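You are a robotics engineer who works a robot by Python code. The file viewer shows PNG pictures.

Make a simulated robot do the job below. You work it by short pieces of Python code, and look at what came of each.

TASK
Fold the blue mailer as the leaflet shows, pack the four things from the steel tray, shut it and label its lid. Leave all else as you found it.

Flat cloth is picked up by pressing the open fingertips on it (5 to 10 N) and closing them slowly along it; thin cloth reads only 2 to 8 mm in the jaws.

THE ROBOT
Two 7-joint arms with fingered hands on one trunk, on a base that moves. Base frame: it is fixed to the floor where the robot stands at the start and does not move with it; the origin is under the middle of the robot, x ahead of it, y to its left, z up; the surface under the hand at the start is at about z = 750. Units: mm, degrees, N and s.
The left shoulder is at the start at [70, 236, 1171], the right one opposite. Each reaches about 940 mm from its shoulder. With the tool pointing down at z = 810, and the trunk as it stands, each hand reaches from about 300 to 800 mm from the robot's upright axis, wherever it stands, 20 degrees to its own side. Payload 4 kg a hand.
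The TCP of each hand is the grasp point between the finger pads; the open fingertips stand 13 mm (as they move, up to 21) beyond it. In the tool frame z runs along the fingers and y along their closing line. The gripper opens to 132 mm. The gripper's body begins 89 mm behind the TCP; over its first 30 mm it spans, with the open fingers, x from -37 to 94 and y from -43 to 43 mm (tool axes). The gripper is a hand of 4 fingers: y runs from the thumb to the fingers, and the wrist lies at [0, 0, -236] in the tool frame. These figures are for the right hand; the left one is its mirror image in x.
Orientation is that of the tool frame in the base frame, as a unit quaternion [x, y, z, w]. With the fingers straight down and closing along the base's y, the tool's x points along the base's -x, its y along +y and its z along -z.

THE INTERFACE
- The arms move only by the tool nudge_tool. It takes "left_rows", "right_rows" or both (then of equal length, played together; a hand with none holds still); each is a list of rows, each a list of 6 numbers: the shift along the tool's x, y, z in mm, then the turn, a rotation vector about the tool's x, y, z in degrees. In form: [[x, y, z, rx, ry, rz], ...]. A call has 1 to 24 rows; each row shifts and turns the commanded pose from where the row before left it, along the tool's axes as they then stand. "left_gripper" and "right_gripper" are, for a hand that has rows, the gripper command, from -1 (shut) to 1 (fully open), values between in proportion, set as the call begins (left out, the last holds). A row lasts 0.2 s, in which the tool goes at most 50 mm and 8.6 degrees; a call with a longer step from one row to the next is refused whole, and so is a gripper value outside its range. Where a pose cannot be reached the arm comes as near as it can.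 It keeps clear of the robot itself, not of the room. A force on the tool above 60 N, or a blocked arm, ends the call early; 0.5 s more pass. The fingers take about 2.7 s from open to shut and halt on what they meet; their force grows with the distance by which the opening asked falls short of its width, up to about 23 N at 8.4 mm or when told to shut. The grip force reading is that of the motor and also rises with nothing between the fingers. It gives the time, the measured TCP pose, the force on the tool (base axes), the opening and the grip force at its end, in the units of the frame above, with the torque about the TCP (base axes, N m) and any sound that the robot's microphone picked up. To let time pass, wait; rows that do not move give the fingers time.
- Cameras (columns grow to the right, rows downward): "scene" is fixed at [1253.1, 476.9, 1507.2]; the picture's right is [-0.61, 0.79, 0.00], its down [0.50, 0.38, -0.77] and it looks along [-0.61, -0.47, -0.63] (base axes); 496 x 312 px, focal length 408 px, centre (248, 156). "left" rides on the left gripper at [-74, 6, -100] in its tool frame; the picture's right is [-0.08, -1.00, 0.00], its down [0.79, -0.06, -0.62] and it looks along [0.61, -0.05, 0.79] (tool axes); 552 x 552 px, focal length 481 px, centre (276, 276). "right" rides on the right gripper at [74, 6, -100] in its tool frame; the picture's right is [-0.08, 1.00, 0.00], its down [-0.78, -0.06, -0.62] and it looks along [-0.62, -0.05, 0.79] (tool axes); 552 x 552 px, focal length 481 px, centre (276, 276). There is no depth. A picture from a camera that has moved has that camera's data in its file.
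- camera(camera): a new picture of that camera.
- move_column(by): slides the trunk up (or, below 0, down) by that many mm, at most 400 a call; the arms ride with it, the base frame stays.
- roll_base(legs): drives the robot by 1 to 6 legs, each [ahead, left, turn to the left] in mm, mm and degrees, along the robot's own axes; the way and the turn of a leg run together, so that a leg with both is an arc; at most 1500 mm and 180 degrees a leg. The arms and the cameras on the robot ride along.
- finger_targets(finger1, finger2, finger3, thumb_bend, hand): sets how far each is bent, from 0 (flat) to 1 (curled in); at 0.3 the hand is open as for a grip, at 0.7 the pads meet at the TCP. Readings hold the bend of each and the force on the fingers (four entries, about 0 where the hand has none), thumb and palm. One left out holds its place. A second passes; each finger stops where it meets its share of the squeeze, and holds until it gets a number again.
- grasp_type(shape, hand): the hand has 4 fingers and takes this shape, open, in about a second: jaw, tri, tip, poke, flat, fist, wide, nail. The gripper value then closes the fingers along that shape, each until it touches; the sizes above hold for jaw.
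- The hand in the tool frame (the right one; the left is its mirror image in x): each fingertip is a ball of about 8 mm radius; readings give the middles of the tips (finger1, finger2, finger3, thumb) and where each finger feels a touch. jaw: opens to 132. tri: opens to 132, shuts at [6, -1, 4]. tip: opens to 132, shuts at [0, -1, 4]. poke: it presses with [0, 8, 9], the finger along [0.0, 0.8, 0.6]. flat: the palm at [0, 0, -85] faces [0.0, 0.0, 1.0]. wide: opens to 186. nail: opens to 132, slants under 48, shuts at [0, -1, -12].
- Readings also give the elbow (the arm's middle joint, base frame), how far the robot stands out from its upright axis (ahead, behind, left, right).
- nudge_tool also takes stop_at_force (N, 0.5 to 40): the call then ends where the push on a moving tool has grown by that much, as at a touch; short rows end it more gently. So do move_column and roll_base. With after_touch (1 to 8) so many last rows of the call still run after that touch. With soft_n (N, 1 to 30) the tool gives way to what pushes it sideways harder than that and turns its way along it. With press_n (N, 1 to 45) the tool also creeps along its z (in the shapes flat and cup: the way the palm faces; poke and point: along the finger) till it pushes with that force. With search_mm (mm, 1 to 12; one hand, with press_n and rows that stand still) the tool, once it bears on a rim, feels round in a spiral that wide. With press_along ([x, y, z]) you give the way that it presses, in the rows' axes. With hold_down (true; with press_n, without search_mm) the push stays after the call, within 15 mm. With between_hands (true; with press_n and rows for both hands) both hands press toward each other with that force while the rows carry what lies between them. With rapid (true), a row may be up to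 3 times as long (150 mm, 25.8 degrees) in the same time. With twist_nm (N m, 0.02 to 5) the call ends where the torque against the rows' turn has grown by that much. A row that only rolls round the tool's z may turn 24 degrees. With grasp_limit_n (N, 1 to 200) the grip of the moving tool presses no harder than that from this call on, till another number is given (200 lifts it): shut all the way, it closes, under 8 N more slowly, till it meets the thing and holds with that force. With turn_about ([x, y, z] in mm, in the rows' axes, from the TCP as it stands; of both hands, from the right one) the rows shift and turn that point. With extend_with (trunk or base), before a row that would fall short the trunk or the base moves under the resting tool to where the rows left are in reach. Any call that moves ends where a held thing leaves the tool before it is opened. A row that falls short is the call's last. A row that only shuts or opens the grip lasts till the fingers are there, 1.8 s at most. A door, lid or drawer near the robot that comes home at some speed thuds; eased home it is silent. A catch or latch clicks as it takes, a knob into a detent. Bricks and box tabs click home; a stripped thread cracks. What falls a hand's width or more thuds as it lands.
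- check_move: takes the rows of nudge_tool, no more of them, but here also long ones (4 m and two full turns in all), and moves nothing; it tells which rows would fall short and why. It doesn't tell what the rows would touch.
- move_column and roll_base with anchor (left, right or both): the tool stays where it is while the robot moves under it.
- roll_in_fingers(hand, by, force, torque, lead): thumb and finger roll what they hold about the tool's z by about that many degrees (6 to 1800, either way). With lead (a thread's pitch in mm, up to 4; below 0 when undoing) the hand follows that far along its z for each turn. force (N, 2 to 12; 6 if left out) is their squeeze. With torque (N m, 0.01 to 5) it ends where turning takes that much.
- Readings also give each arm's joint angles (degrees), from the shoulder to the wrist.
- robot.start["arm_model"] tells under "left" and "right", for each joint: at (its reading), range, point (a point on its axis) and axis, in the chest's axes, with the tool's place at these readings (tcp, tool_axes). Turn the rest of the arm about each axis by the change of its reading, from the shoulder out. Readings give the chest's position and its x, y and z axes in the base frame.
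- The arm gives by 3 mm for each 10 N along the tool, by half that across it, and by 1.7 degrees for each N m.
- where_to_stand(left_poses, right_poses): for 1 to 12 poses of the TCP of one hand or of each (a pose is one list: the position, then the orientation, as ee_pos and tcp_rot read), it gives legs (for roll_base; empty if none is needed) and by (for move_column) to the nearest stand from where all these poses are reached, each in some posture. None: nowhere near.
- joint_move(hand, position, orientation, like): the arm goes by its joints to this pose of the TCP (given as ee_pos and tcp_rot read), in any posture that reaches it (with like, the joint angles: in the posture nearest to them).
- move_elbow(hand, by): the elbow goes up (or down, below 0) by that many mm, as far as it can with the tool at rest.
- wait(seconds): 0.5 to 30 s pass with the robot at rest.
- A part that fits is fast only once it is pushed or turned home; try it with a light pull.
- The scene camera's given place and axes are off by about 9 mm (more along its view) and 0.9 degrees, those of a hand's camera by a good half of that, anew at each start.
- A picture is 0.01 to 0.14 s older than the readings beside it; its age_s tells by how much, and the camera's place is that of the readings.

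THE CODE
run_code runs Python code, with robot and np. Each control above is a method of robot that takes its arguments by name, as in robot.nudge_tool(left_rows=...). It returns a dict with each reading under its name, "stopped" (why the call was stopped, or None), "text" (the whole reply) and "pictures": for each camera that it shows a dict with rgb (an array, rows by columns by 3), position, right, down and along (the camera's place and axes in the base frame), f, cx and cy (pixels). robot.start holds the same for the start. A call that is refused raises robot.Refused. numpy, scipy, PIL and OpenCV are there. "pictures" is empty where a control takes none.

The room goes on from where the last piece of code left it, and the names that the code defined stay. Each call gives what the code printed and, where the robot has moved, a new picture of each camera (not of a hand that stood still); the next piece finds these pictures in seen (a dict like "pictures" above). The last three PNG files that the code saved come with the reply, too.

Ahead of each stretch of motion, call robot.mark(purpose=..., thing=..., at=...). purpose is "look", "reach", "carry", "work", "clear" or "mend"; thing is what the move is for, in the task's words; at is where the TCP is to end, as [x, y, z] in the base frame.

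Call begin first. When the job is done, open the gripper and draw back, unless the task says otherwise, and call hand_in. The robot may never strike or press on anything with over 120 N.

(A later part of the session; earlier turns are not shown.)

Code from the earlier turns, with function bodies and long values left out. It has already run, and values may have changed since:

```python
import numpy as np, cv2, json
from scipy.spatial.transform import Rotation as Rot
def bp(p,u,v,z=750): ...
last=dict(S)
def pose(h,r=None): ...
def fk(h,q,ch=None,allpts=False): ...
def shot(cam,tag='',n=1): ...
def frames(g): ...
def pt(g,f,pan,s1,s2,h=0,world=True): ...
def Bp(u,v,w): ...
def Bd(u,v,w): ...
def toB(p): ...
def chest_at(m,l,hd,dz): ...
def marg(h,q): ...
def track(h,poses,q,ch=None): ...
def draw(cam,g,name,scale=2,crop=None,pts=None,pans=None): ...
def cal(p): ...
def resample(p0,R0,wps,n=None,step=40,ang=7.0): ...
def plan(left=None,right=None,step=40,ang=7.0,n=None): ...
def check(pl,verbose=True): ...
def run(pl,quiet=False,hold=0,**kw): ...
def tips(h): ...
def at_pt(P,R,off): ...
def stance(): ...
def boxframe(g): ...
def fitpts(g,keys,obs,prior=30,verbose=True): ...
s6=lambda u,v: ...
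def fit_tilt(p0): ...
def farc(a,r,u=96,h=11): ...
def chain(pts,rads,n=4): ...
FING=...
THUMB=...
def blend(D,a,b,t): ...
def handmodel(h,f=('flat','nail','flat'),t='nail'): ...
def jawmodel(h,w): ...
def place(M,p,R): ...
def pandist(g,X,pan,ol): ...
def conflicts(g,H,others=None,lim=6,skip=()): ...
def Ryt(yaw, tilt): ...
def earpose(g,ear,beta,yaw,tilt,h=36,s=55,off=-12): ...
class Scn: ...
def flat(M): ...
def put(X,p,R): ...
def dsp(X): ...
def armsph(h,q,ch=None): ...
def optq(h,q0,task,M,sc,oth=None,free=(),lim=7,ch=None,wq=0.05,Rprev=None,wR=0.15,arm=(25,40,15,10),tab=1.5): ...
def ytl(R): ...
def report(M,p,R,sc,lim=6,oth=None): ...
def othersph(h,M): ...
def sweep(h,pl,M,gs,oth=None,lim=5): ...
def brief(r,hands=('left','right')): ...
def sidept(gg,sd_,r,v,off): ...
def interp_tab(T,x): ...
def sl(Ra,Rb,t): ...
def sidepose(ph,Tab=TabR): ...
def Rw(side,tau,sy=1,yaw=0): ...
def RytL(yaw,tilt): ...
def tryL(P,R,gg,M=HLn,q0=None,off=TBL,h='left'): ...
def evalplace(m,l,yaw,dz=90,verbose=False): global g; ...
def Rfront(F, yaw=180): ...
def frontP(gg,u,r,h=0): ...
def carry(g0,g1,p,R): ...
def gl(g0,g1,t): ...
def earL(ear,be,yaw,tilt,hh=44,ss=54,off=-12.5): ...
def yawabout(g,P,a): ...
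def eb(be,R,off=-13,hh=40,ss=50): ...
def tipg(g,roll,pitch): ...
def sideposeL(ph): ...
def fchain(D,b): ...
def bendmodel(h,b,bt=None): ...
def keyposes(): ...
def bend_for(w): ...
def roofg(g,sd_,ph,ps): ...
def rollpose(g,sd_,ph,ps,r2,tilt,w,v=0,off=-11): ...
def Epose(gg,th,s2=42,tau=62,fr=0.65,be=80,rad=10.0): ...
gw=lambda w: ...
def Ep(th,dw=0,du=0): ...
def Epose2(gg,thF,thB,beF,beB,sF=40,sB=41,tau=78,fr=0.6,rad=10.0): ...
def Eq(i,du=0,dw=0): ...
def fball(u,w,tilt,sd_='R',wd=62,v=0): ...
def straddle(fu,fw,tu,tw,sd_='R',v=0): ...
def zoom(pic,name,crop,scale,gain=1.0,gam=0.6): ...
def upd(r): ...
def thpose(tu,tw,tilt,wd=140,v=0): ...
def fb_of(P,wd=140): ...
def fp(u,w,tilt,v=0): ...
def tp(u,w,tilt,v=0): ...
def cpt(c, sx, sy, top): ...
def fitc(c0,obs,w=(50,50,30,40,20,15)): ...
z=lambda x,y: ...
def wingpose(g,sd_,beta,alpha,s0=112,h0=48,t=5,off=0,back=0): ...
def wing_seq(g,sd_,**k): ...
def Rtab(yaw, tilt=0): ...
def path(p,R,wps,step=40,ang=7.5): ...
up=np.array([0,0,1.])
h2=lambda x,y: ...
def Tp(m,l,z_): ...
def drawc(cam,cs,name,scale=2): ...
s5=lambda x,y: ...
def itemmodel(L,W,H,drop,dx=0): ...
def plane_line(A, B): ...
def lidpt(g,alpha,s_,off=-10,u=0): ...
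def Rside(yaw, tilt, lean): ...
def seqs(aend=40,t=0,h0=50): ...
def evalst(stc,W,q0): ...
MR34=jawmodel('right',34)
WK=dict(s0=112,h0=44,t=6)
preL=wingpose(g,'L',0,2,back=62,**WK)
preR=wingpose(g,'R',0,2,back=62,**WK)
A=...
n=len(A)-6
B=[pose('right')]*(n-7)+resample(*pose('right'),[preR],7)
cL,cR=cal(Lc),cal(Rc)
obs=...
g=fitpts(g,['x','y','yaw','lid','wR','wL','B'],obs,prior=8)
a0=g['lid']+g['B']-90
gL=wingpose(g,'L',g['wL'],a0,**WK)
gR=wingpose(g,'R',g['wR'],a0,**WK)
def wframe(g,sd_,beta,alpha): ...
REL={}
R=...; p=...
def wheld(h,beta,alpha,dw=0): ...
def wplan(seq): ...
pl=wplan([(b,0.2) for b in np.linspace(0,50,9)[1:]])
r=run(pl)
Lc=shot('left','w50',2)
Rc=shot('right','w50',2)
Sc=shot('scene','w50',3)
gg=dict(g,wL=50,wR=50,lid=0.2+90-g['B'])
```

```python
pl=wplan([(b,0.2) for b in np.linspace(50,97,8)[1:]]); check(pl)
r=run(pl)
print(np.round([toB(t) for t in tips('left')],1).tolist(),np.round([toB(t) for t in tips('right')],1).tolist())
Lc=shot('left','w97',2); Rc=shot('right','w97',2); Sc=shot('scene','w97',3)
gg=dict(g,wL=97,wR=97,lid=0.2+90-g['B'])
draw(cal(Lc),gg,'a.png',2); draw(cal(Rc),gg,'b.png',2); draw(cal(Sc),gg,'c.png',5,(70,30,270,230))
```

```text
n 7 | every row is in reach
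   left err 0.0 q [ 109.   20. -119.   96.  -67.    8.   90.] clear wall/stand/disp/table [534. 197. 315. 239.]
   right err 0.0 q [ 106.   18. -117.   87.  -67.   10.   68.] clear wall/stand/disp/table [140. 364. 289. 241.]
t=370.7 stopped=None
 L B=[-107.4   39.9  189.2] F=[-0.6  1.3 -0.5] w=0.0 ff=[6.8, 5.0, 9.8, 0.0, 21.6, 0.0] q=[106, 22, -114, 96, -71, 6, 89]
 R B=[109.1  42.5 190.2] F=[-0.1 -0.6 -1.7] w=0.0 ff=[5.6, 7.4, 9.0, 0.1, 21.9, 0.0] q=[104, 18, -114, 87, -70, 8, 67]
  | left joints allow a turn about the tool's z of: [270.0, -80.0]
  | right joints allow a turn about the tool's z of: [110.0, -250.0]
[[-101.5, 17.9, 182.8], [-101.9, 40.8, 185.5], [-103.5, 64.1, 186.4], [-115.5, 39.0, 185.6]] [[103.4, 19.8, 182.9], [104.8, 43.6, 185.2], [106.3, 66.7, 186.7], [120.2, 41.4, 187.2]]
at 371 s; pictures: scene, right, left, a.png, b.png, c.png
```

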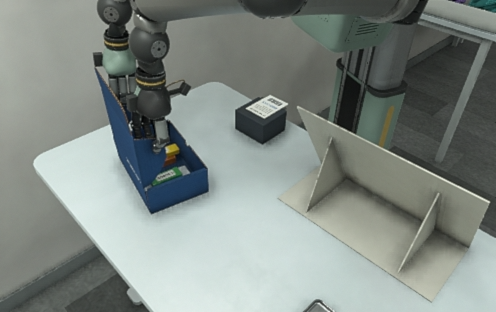

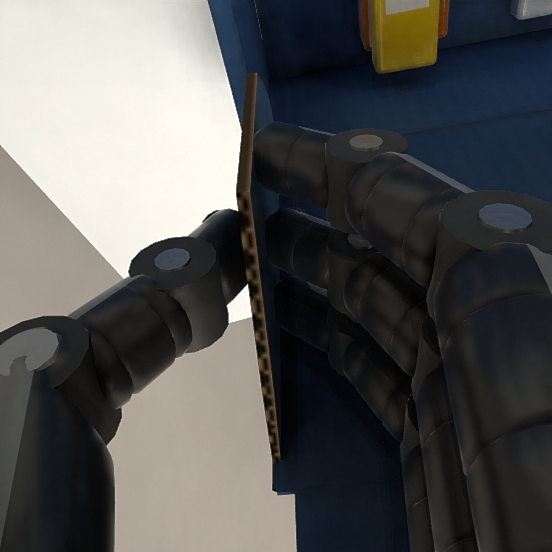

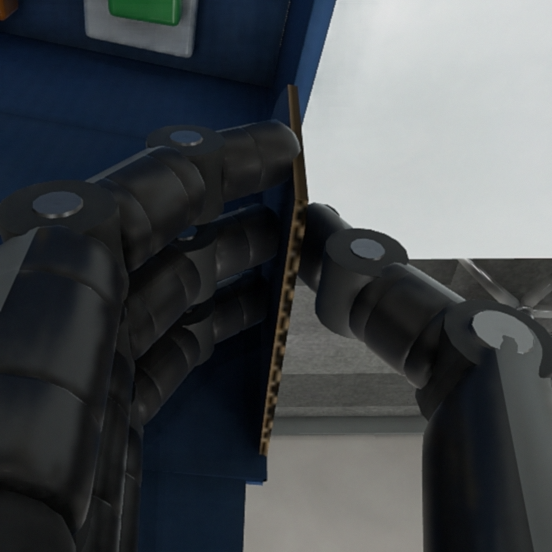

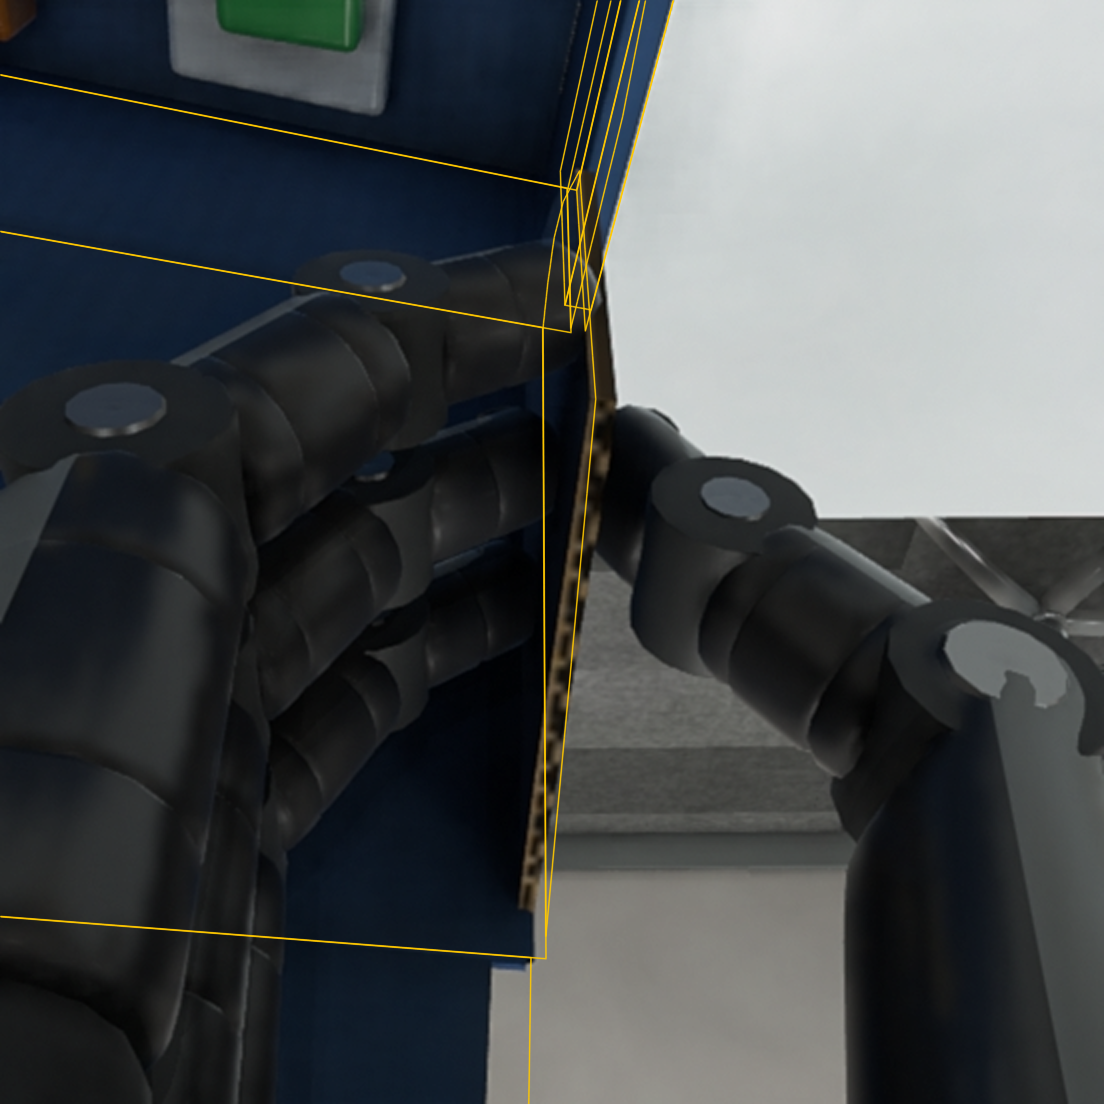

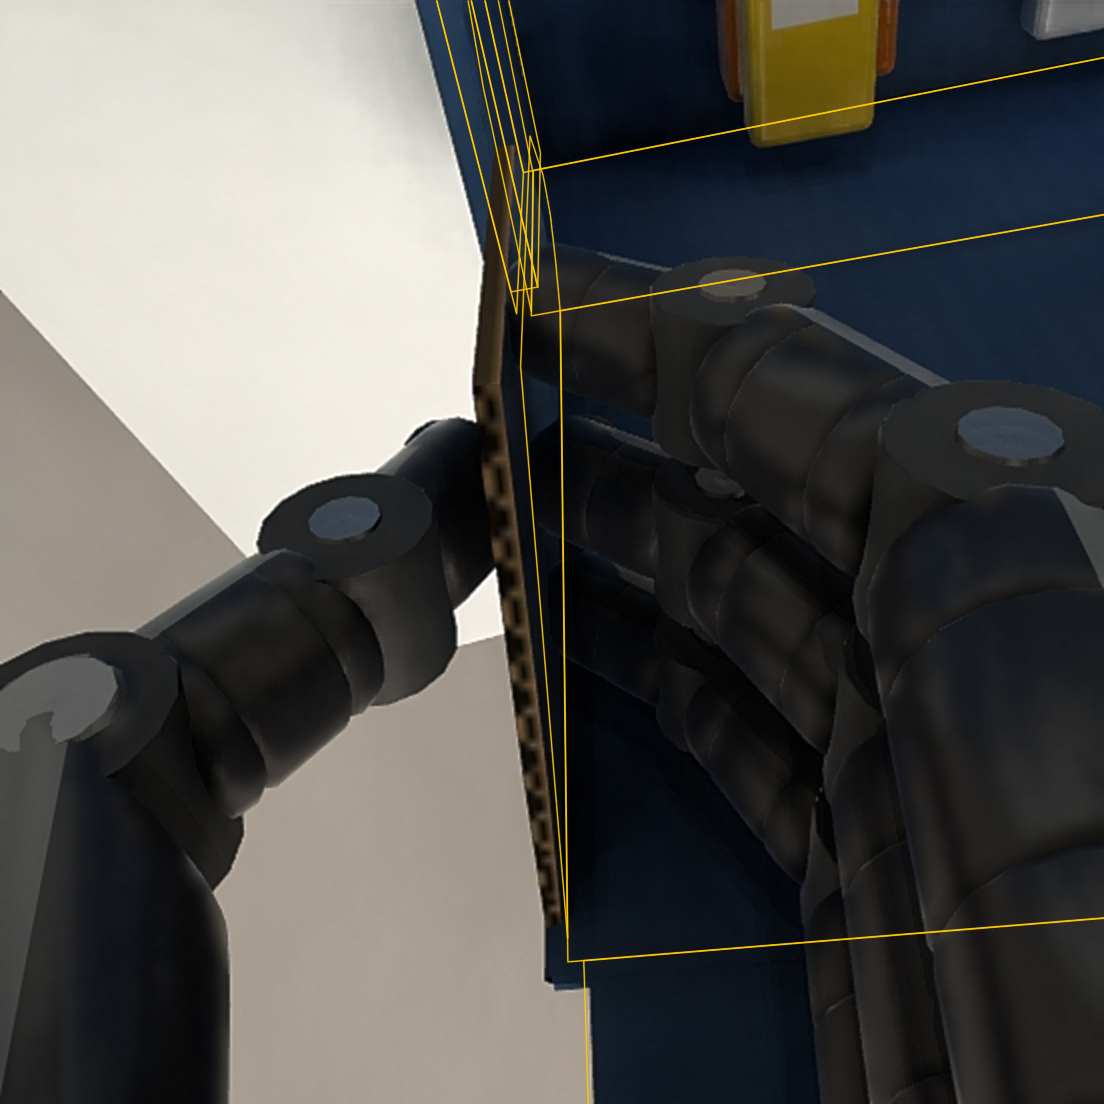

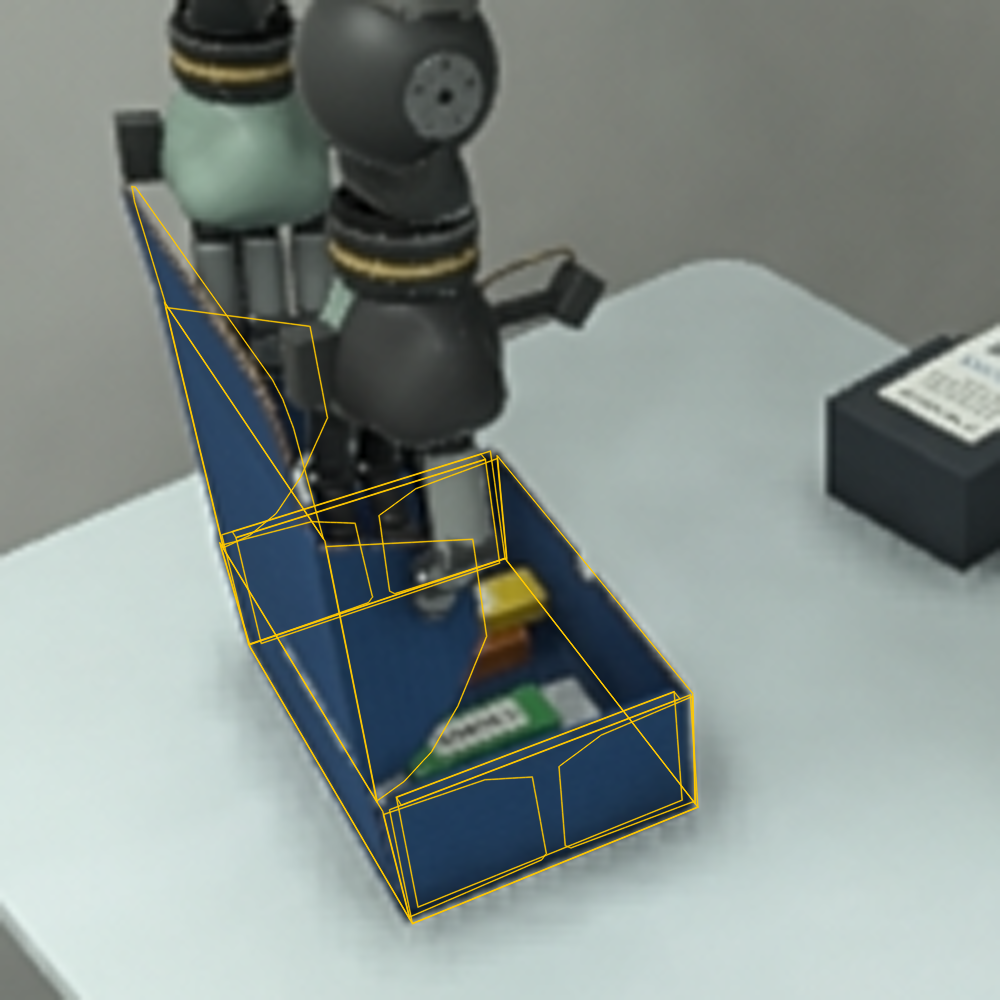

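```python
cL,cR,cS=cal(Lc),cal(Rc),cal(Sc); s5b=lambda x,y:(70+x/5,30+y/5)
obs=[(cL,'wL','w1','Lw',h2(587,171)),(cL,'wL','w2','Lw',h2(606,402)),(cL,'lid','-al','Ll',h2(527,963)),
 (cR,'wR','w1','Lw',h2(506,147)),(cR,'wR','w2','Lw',h2(487,386)),(cR,'lid','al','Ll',h2(553,983)),
 (cS,'L','b',0,s5b(411,919)),(cS,'L','-b',0,s5b(695,805)),(cS,'R','b',0,s5b(247,641))]
g2=fitpts(dict(g,wL=95,wR=95,lid=2),['x','y','yaw','lid','wR','wL','al'],obs,prior=8)
print('shift',(boxframe(g)[1].T@np.array([g2['x']-g['x'],g2['y']-g['y'],0])).round(1))
for c,uvs in((cL,[(672,0),(606,262),(588,0),(548,170)]),(cR,[(415,0),(483,255),(512,0),(548,150)])):
    print([toB(bp(c,*h2(*uv),zz)).round(1).tolist() for uv,zz in zip(uvs,(830,830,752,752))])
zoom(Lc,'a.png',(200,0,380,180),6,2.0,0.6); zoom(Rc,'b.png',(170,0,350,180),6,2.0,0.6)
```

```text
{'x': (718.4, 0.7), 'y': (-197.6, 0.5), 'yaw': (-21.1, 0.1), 'lid': (1.7, 0.3), 'wR': (96.1, 0.5), 'wL': (93.8, 0.5), 'al': (115.7, 0.4)} rms 0.78
shift [ 2.7 -0.   0. ]
[[-125.5, 5.8, 78.3], [-126.3, 60.9, 78.3], [-117.3, 28.6, 0.3], [-116.0, 75.0, 0.3]]
[[129.8, 10.8, 78.3], [129.9, 63.4, 78.3], [118.8, 34.3, 0.3], [117.4, 74.3, 0.3]]
at 371 s; pictures: a.png, b.png
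```

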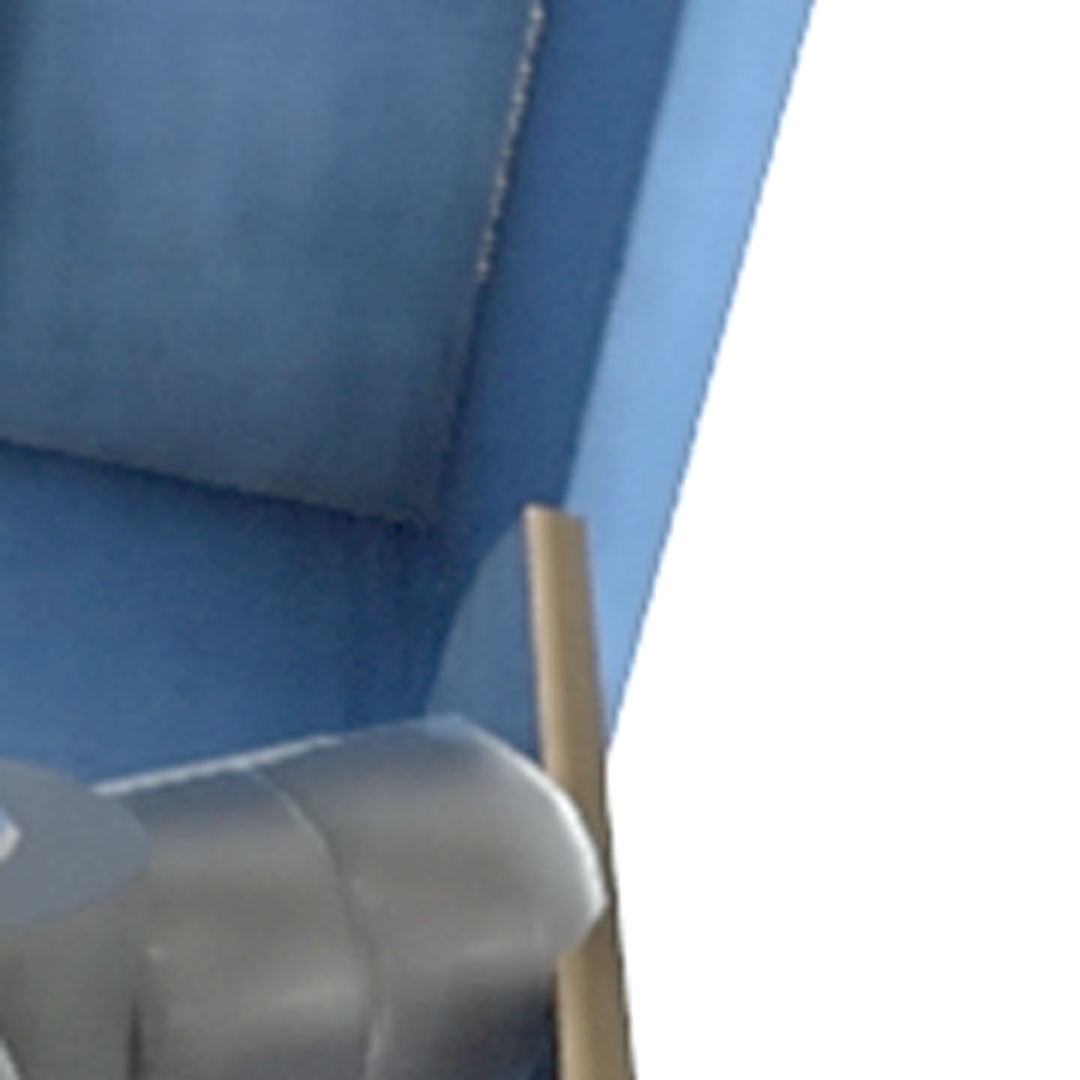

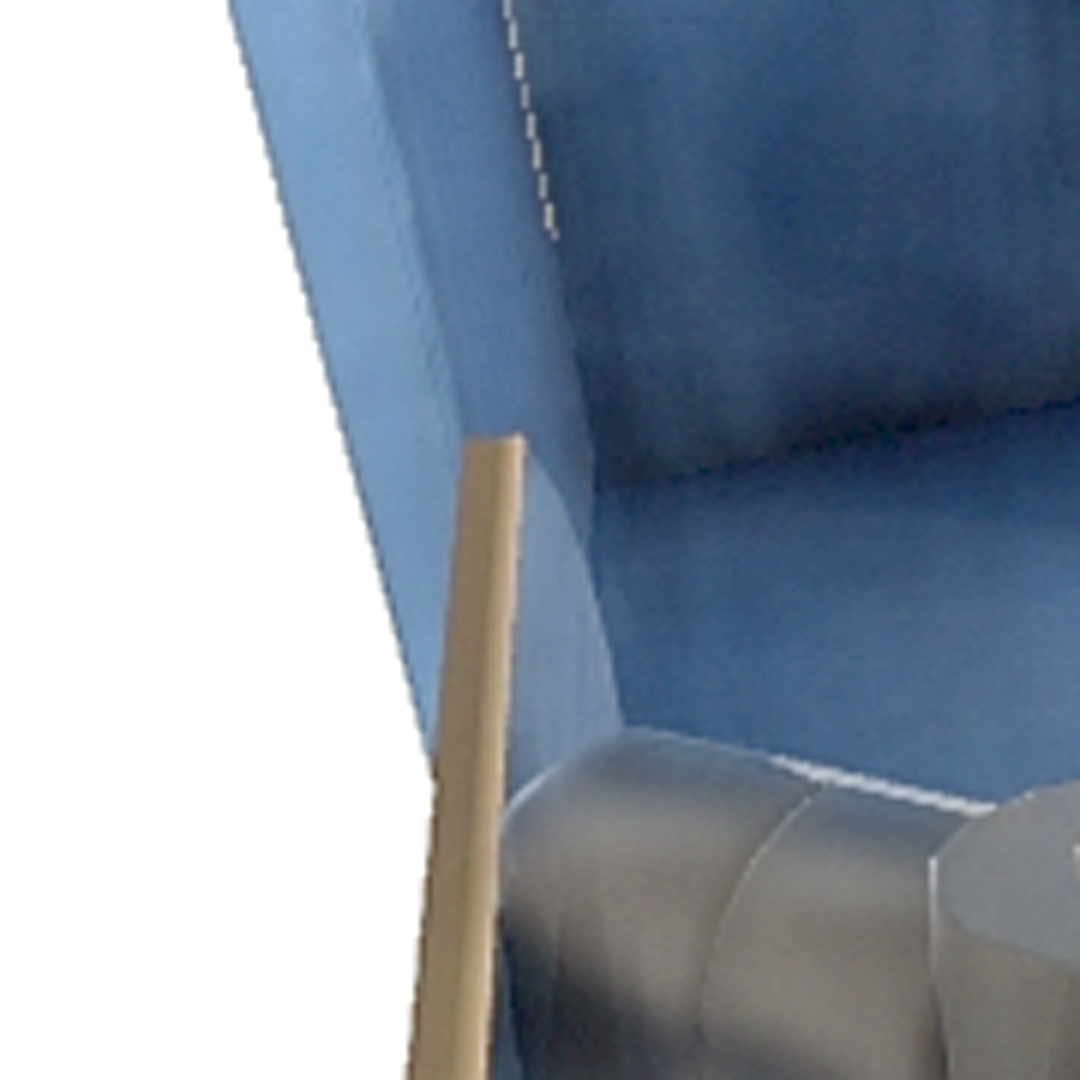

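```python
g=g2; a0=g['lid']+g['B']-90
for h,s_ in(('left','L'),('right','R')):
    o,F=wframe(g,s_,g['w'+s_],a0); p,R=pose(h); REL[h]=(F.T@(p-o),F.T@R)
robot.mark(purpose='work',thing='lid of the mailer',at=wheld('right',96,40)[0].round().tolist())
pl=wplan([(96,a,-0.5) for a in (4,9,15,21)]); check(pl); r=run(pl)
print(r['left_wrist_torque'],r['right_wrist_torque'])
Lc=shot('left','a20',2); Rc=shot('right','a20',2); Sc=shot('scene','a20',3)
gg=dict(g,wL=96,wR=96,lid=21+90-g['B'])
zoom(Lc,'a.png',(120,0,420,300),3,1.6,0.6); zoom(Rc,'b.png',(120,0,420,300),3,1.6,0.6); draw(cal(Sc),gg,'c.png',5,(70,30,270,230))
```

```text
n 4 | every row is in reach
   left err 0.0 q [ 109.   17. -124.  117.  -67.  -22.  116.] clear wall/stand/disp/table [535. 178. 227. 207.]
   right err 0.0 q [ 104.   27. -119.  114.  -59.  -24.   82.] clear wall/stand/disp/table [126. 332. 199. 209.]
t=371.8 stopped=None
 L B=[-109.5    3.6  166.1] F=[-0.8  0.2  0.4] w=0.0 ff=[7.4, 4.6, 9.2, 0.0, 21.6, 0.0] q=[104, 20, -118, 118, -73, -25, 115]
 R B=[106.6   2.2 168.5] F=[ 1.1 -0.4  2.3] w=0.0 ff=[6.2, 7.2, 8.2, 0.0, 22.4, 0.0] q=[103, 27, -117, 115, -62, -25, 82]
  | left joints allow a turn about the tool's z of: [290.0, -60.0]
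  | right joints allow a turn about the tool's z of: [90.0, -260.0]
[0.02, 0.07, -0.05] [0.02, 0.01, 0.06]
at 372 s; pictures: scene, right, left, a.png, b.png, c.png
```

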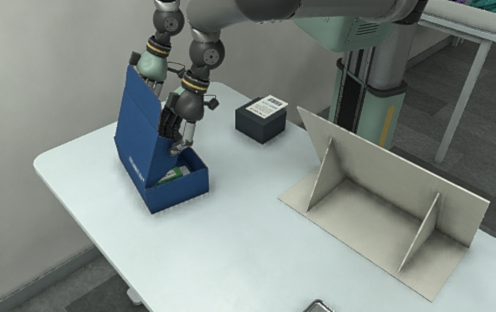

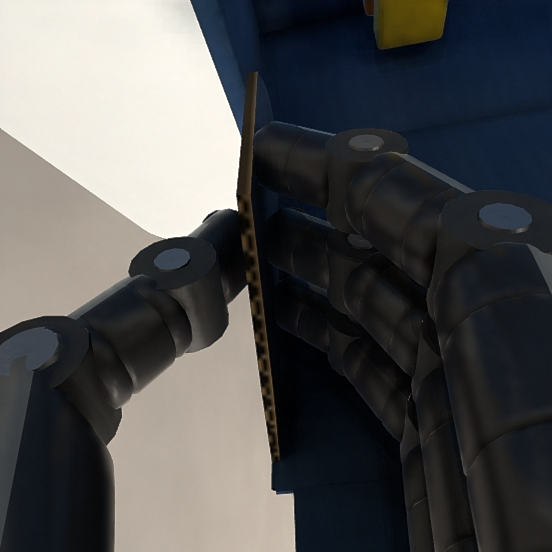

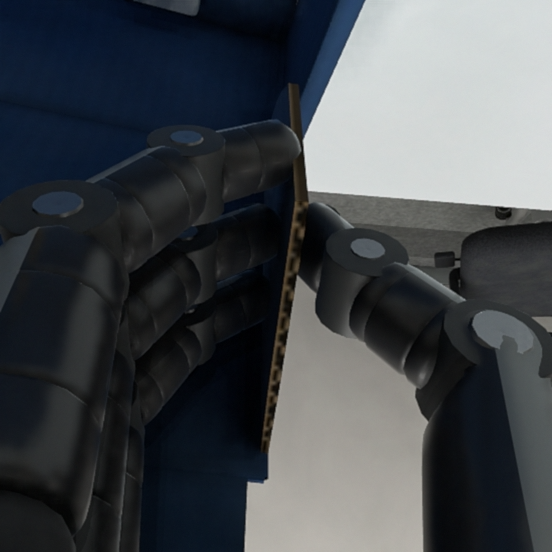

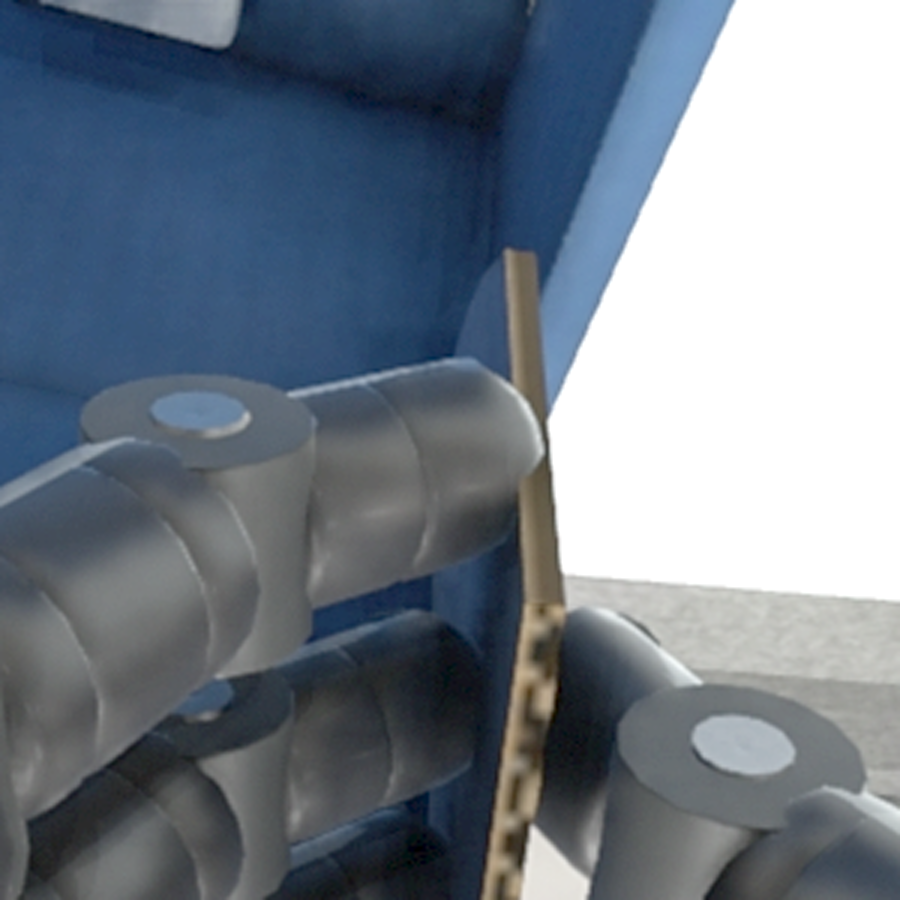

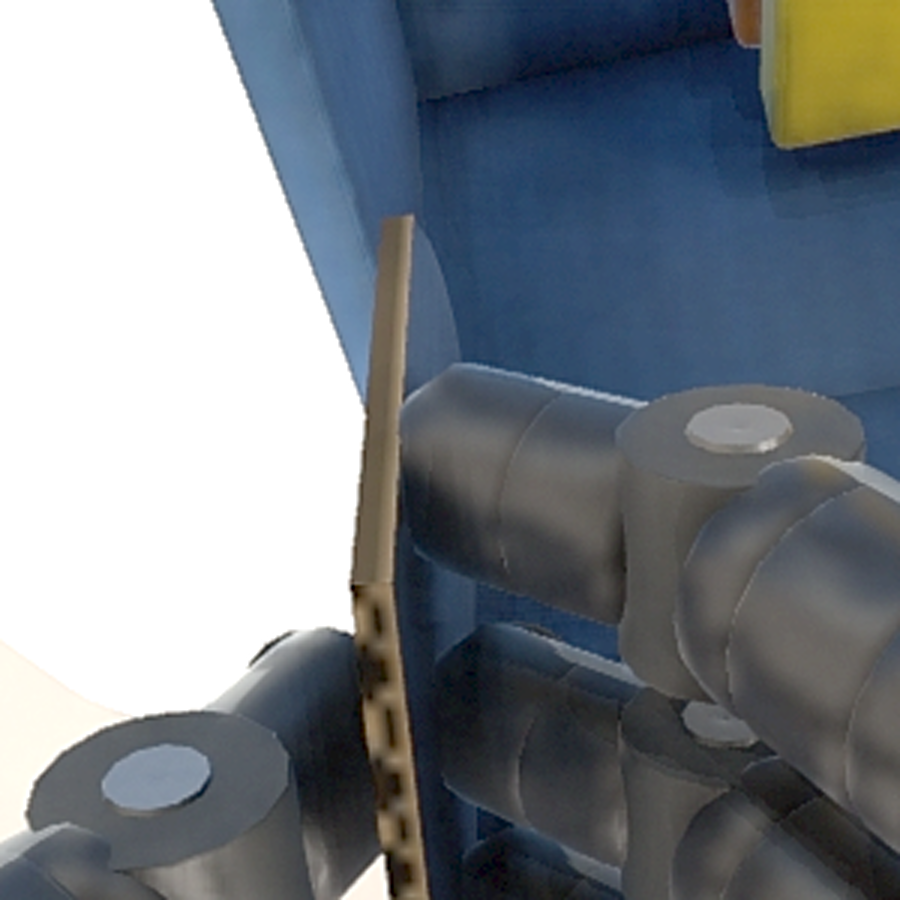

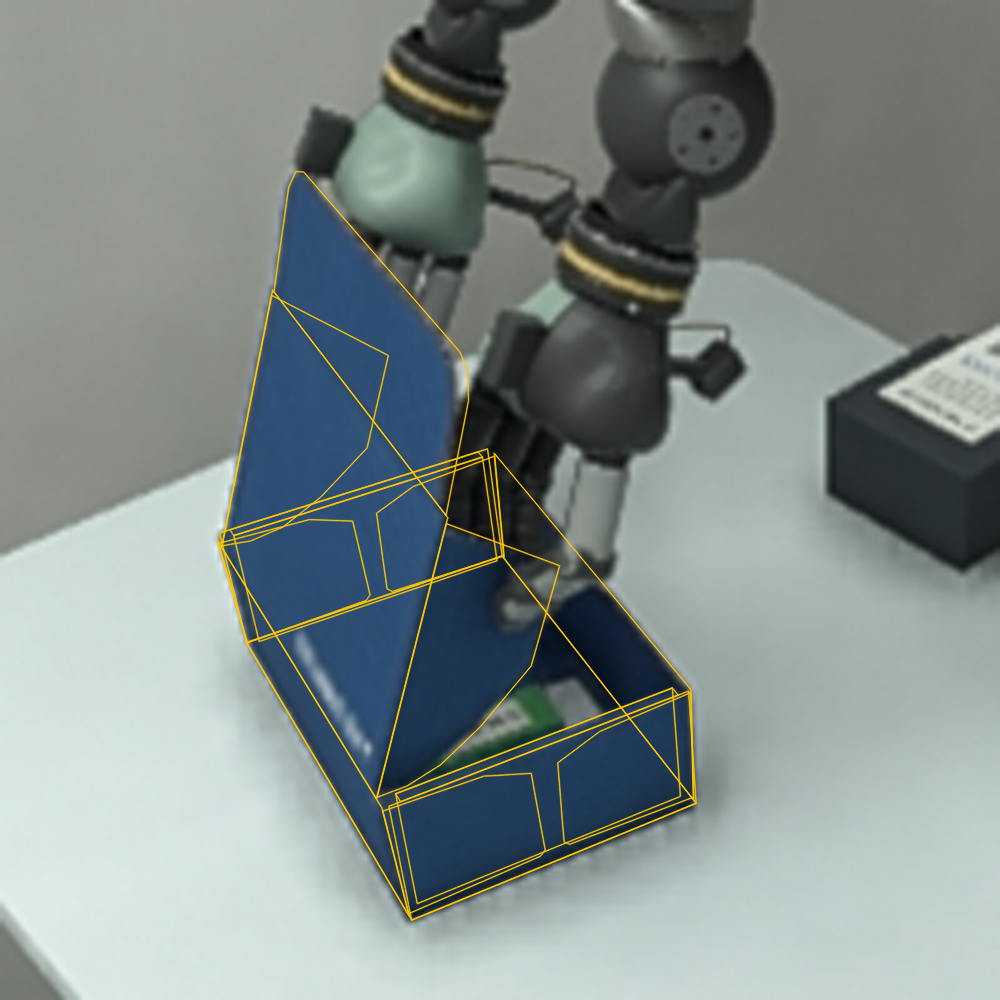

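```python
for ae in(46,43,40):
    pl=wplan([(96,a,-0.8) for a in np.linspace(21,ae,6)[1:]])
    test={h:v+[(v[-1][0]-v[-1][1][:,2]*d,v[-1][1]) for d in(25,45)] for h,v in pl.items()}
    if check(test): break
print(ae); r=run(pl)
print(r['left_wrist_torque'],r['right_wrist_torque'])
Lc=shot('left','a45',2); Rc=shot('right','a45',2); Sc=shot('scene','a45',3)
gg=dict(g,wL=96,wR=96,lid=ae+90-g['B'])
zoom(Lc,'a.png',(120,0,420,300),3,1.6,0.6); zoom(Rc,'b.png',(120,0,420,300),3,1.6,0.6); draw(cal(Sc),gg,'c.png',5,(70,30,270,230))
```

```text
n 7 | left hand would fall short: row 6, 7 (row 6: joint 5, 7 at its end (1 is at the shoulder); short by 12.0 mm and 0.0 degrees; another posture of the arm reaches the last pose; with extend_with the robot looks for a place from which the rows are in reach)
   left err 12.0 q [ 108.  -18. -140.  128.  -84.  -38.  172.] clear wall/stand/disp/table [549.  91. 133. 111.]
   right err 0.0 q [ 70.  40. -99. 132. -65. -78.  74.] clear wall/stand/disp/table [ 78. 285.  89. 113.]
n 7 | every row is in reach
   left err 1.0 q [ 109.  -16. -138.  130.  -84.  -38.  172.] clear wall/stand/disp/table [549.  93. 137. 124.]
   right err 0.0 q [  90.   28. -117.  132.  -77.  -67.  104.] clear wall/stand/disp/table [103. 287. 103. 126.]
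43
t=373.2 stopped=None
 L B=[-106.6  -27.3  128.6] F=[-2.  -0.9  0.9] w=0.0 ff=[8.2, 4.6, 8.5, 0.0, 23.3, 0.0] q=[104, -11, -141, 122, -80, -44, 162]
 R B=[107.4 -25.9 130.9] F=[ 0.1 -0.2  2.6] w=0.0 ff=[5.8, 7.4, 8.9, 0.0, 22.5, 0.0] q=[94, 28, -128, 125, -48, -65, 82]
  | left joints allow a turn about the tool's z of: [330.0, -10.0]
  | right joints allow a turn about the tool's z of: [290.0, -280.0]
[0.02, 0.01, -0.01] [-0.06, -0.04, 0.08]
at 373 s; pictures: scene, right, left, a.png, b.png, c.png
```

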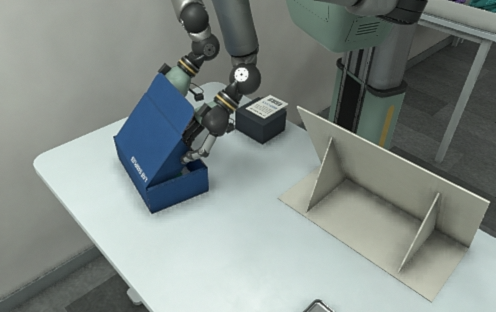

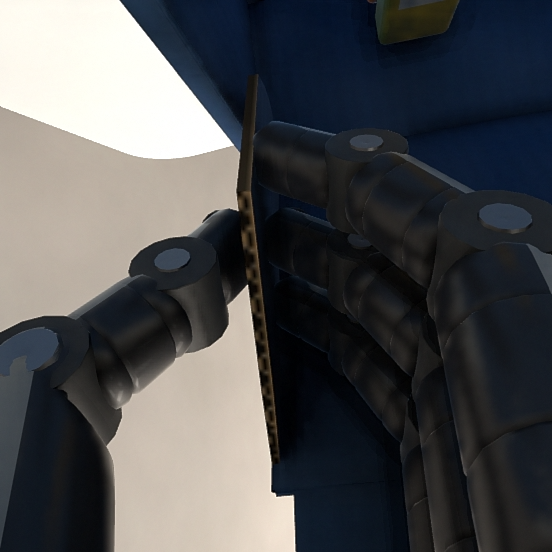

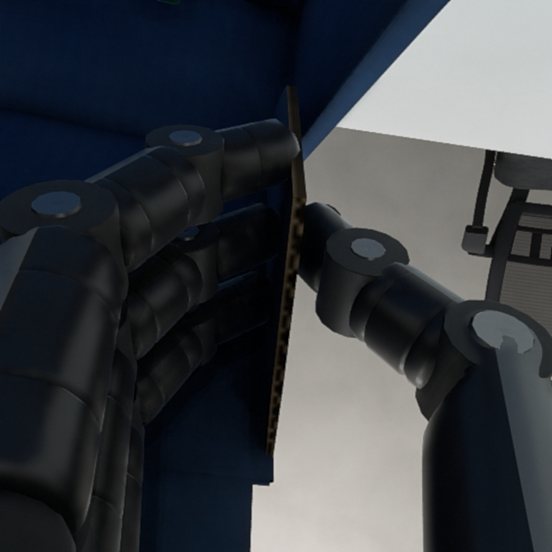

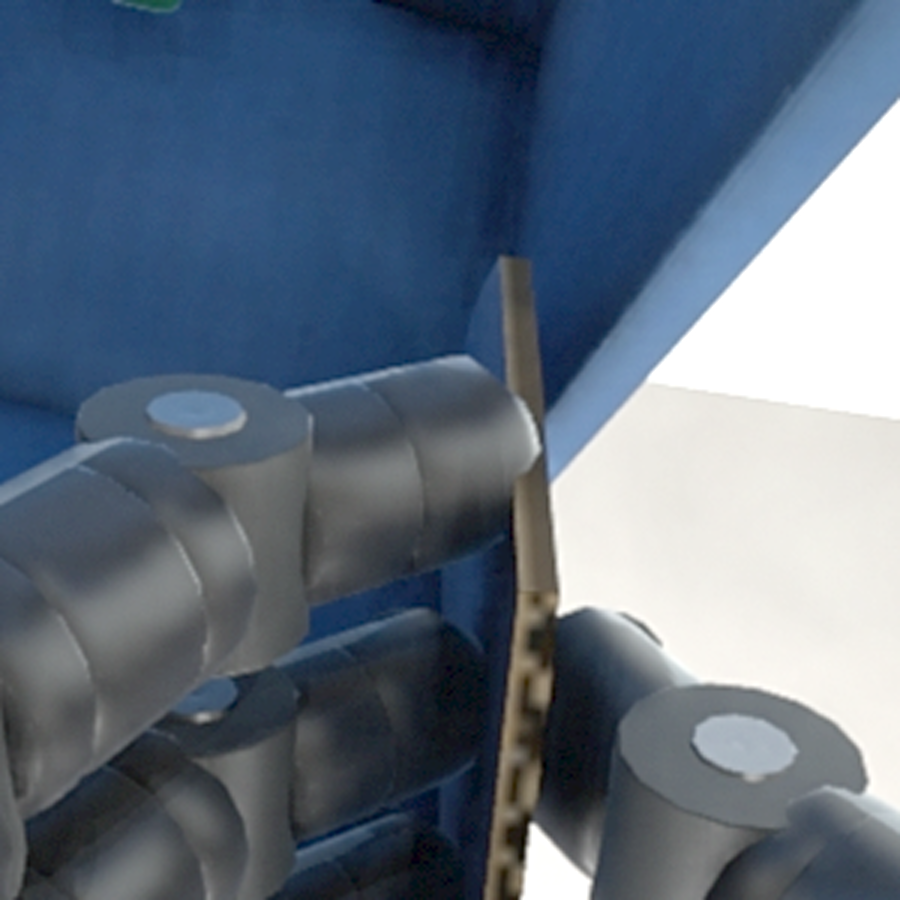

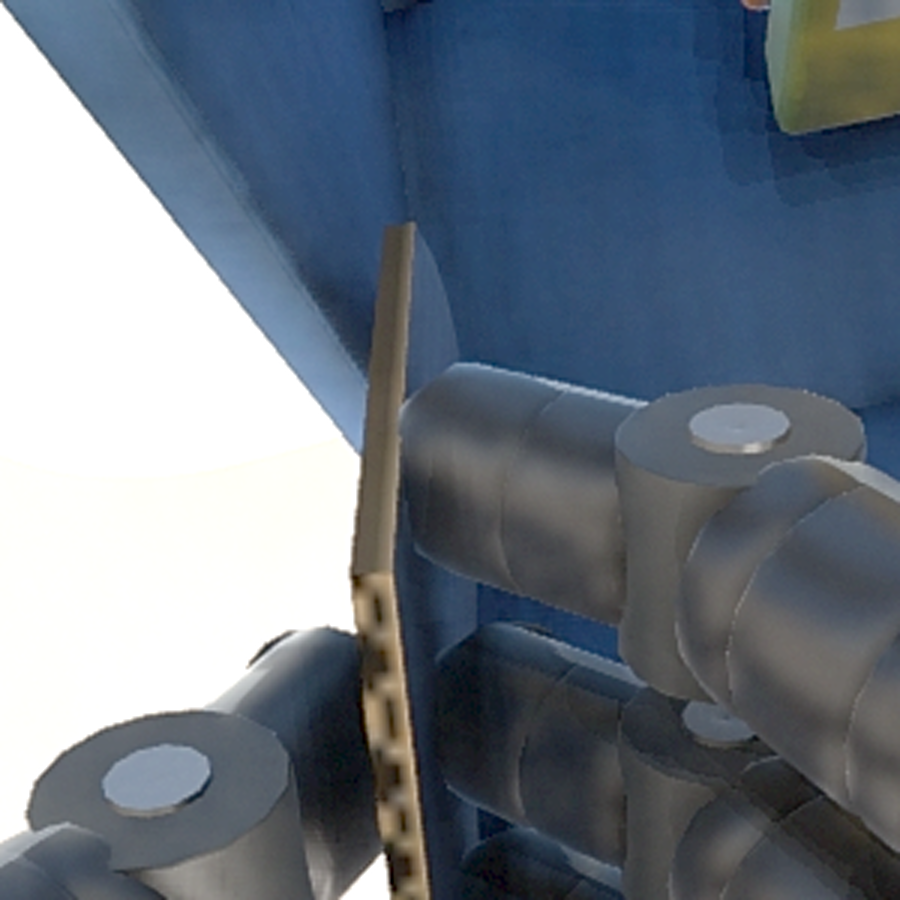

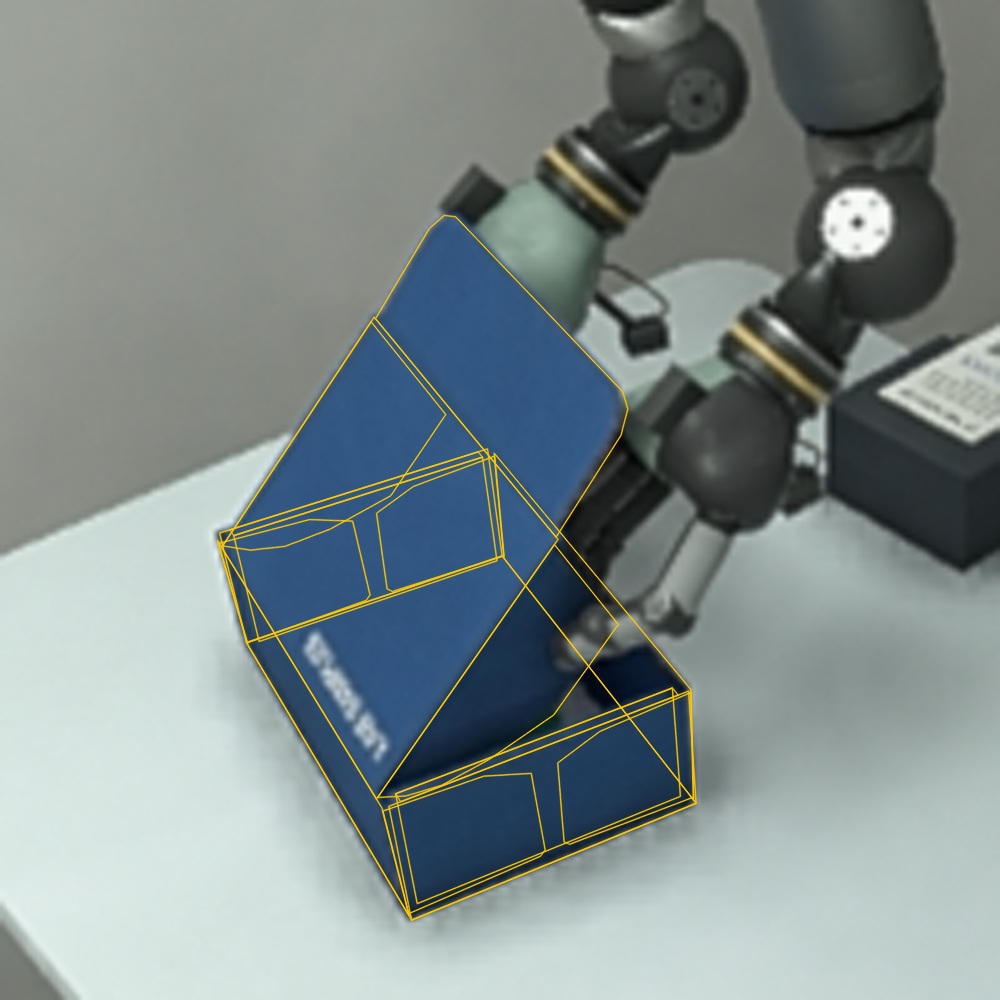

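```python
cL,cR,cS=cal(Lc),cal(Rc),cal(Sc); z3=lambda x,y:(120+x/3,y/3)
obs=[(cL,'wL','w1','Lw',z3(515,259)),(cL,'wL','w2','Lw',z3(537,592)),(cL,'lid','-al','Ll',(270,482)),
 (cR,'wR','w1','Lw',z3(400,225)),(cR,'wR','w2','Lw',z3(372,575)),(cR,'lid','al','Ll',(275,492)),
 (cS,'L','b',0,s5b(412,919)),(cS,'L','-b',0,s5b(696,803)),(cS,'R','b',0,s5b(246,641))]
g=fitpts(dict(g,wL=96,wR=96,lid=45),['x','y','yaw','lid','wR','wL'],obs,prior=8); g['tuck']=-2
alpha=lambda g:g['lid']+g['B']-90
def gat(al,ga,**k): return dict(g,lid=al+90-g['B'],tuck=ga,wL=90,wR=90,**k)
print(alpha(g))
FBs=np.r_[0,fchain(FING,bend_for(0))[0]]; TB30=np.r_[0,fchain(THUMB,bend_for(30))[0]]; print(np.round(fchain(THUMB,bend_for(30))))
def postpose(al,s_=28,off=-10,u=0): return at_pt(lidpt(g,al,s_,off,u),Ryt(180,0),FBs)
def tuckpose(al,ga,r_,tilt,off=-10,u=0):
    gg=gat(al,ga); return at_pt(pt(gg,frames(gg),'tuck',u,r_,off),Ryt(180,tilt),TB30)
a1=alpha(g); ch=chest_at(*stance())
p,R=pose('left'); Rv=Ryt(-90,0); Pp=postpose(a1,off=-18)
wl=[(p-R[:,2]*22+Bd(-3,0,0),R,12),(p-R[:,2]*47+Bd(-6,0,0),R,16),(p-R[:,2]*52+Bd(-45,0,0),R,22),(Bp(-195,-35,185),sl(R,Pp[1],0.3),30),(Bp(-160,25,215),sl(R,Pp[1],0.68),30),(Bp(-60,65,170),sl(R,Pp[1],0.95),32),(Pp[0]+Bd(-6,8,14),Pp[1],22),(Pp[0],Pp[1],10)]
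plL=plan(left=wl,step=36,ang=7.8); check(plL)
MR0=jawmodel('right',2)
sweep('left',plL,bendmodel('left',bend_for(26)),dict(g,wL=90),othersph('right',MR0),4)
QL=track('left',plL['left'],np.array(last['left_joint angles']))[0]
def armgap(qL,qR,ML,MR):
    X=np.vstack([put(flat(ML)[0],*fk('left',qL)),armsph('left',qL)]); Y=np.vstack([put(flat(MR)[0],*fk('right',qR)),armsph('right',qR)])
    return (np.linalg.norm(X[:,None,:3]-Y[None,:,:3],axis=2)-X[:,None,3]-Y[None,:,3]).min()
ML0=bendmodel('left',bend_for(0)); MR30=jawmodel('right',30)
print('gap',[round(armgap(q,np.array(last['right_joint angles']),ML0,MR0)) for q in QL[::3]])
p,R=pose('right'); T0=tuckpose(a1,-2,66,-5,off=-22)
wr=[(p-R[:,2]*22+Bd(3,0,0),R,12),(p-R[:,2]*47+Bd(6,0,0),R,16),(p-R[:,2]*52+Bd(45,0,0),R,22),(Bp(190,-75,215),sl(R,T0[1],0.35),30),(Bp(140,-85,285),sl(R,T0[1],0.75),30),(Bp(40,-85,285),T0[1],32),(T0[0],T0[1],18)]
plR=plan(right=wr,step=36,ang=7.8); check(plR); sweep('right',plR,MR30,dict(g,wR=90),None,4)
arc=[tuckpose(a,ga,r_,t) for a,ga,r_,t in[(a1,0,66,-5),(a1,30,64,-5),(a1+2,60,60,-8),(a1+5,85,55,-12),(a1+8,106,50,-15),(58,106,48,-15),(68,104,46,-15)]]
QR=track('right',plR['right']+path(*T0,arc),np.array(last['right_joint angles']))
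print('err',QR[1].max(),'marg',[round(marg('right',q)) for q in QR[0][::3]],QR[2].min(0).round()); print('gap',[round(armgap(QL[-1],q,ML0,MR30)) for q in QR[0][::3]])
for (a,ga),P in zip([(a1,0),(a1,30),(a1+2,60),(a1+5,85),(a1+8,106),(58,106),(68,104)],arc): print(round(a),ga,toB(P[0]+P[1]@TB30).round(),toB(pt(gat(a,ga),frames(gat(a,ga)),'tuck',0,72)).round(),report(MR30,*P,Scn(gat(a,ga)),5))
```

```text
{'x': (716.3, 0.9), 'y': (-198.3, 0.7), 'yaw': (-20.8, 0.4), 'lid': (45.0, 0.2), 'wR': (96.4, 0.6), 'wL': (97.0, 0.6)} rms 1.0
43.032714431168245
[[-25.   4.]
 [-34. -18.]
 [-46. -46.]
 [-35. -89.]]
n 24 | left hand would fall short: row 4, 5 (row 4: joint 5, 7 at its end (1 is at the shoulder); short by 8.0 mm and 0.0 degrees; another posture of the arm reaches the last pose; with extend_with the robot looks for a place from which the rows are in reach)
   left err 7.0 q [  97.   -3. -126.   58.  -61.   24.  -15.] clear wall/stand/disp/table [417.  47. 138. 131.]
   23 [ -0.  84. 114.] {'f1/lid': -2, 'f2/lid': -2, 'f3/lid': -2}
gap [104, 122, 184, 212, 200, 170, 108, 85]
n 22 | every row is in reach
   right err 0.0 q [ 122.   11. -117.  111.  -60.   17.   -0.] clear wall/stand/disp/table [ 20. 254. 104. 133.]
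err 0.27841923833115584 marg [17, 10, 6, 7, 10, 17, 20, 24, 25] [ 20. 209. 104. 133.]
gap [69, 100, 133, 151, 147, 141, 72, 42, 89]
43 0 [ -0. -61. 244.] [  0. -73. 242.] {'th/tuck': -2}
43 30 [  0. -82. 217.] [  0. -92. 210.] {'th/tuck': -1}
45 60 [  0. -88. 179.] [  0. -97. 167.] {'th/tuck': -1}
48 85 [ -0. -80. 149.] [ -0. -85. 130.] {'th/tuck': -2}
51 106 [ -0. -67. 131.] [  0. -66. 107.] {'th/tuck': -1}
58 106 [ -0. -72. 115.] [ -0. -69.  89.] {'th/lid': 4, 'th/tuck': -2}
68 104 [ -0. -77.  90.] [  0. -71.  63.] {'th/F': 4, 'th/lid': -3, 'th/tuck': -4}
at 373 s; pictures: scene
```

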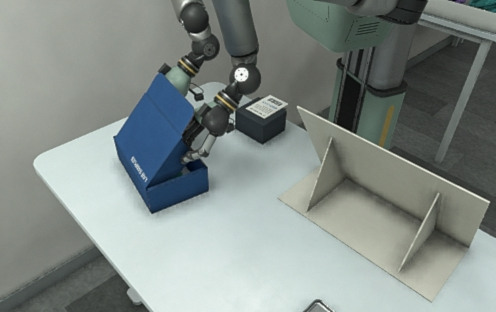

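```python
def rt(R,rx=0,ry=0,rz=0): return R@Rot.from_rotvec(np.radians([rx,ry,rz])).as_matrix()
p,R=pose('left'); ML26=bendmodel('left',bend_for(26)); qL=np.array(last['left_joint angles']); othR=othersph('right',MR0)
print((boxframe(g)[1].T@R).round(2))
for rx in(0,-10,10):
  for ry in(0,6):
    for rz in(0,8):
        R1=rt(R,rx*0.6,ry*0.5,rz*0.6); R2=rt(R,rx,ry,rz); hx=-R[:,0]*ry*1.9
        wl=[(p-R[:,2]*22+Bd(-3,0,0)+hx*0.5,R1,12),(p-R[:,2]*47+Bd(-6,0,0)+hx,R2,16),(p-R[:,2]*50+Bd(-45,0,0)+hx,rt(R,rx,ry,rz*2),22),(Bp(-195,-35,185),sl(R,Pp[1],0.3),30)]
        ps=path(p,R,wl,36,7.8); Qs,E,C=track('left',ps,qL)
        cl=min([min(report(ML26,*P,Scn(dict(g,wL=90)),9).values() or [9]) for P in ps])
        print(rx,ry,rz,'err',E.max().round(1),'marg',round(min(marg('left',q) for q in Qs)),'clr',cl,C.min(0).round())
```

```text
[[-0.1  1.  -0. ]
 [ 0.6  0.1  0.8]
 [ 0.8  0.1 -0.7]]
0 0 0 err 6.3 marg 0 clr 5 [559.  46. 138. 130.]
0 0 8 err 0.2 marg 2 clr 5 [559.  47. 141. 130.]
0 6 0 err 27.4 marg 0 clr 5 [559.  32. 132. 125.]
0 6 8 err 17.7 marg 0 clr 5 [553.  33. 133. 125.]
-10 0 0 err 7.5 marg 0 clr 5 [564.  21. 145. 130.]
-10 0 8 err 1.2 marg 0 clr 5 [564.  24. 148. 129.]
-10 6 0 err 29.2 marg 0 clr 4 [564.  24. 141. 124.]
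-10 6 8 err 29.8 marg 0 clr 4 [559.  15. 141. 124.]
10 0 0 err 1.6 marg 0 clr 2 [547.  60. 133. 131.]
10 0 8 err 0.2 marg 1 clr 3 [548.  61. 135. 131.]
10 6 0 err 19.5 marg 0 clr 5 [549.  49. 127. 125.]
10 6 8 err 19.7 marg 0 clr 5 [552.  49. 130. 125.]
at 373 s; pictures: none, as the robot has not moved
```

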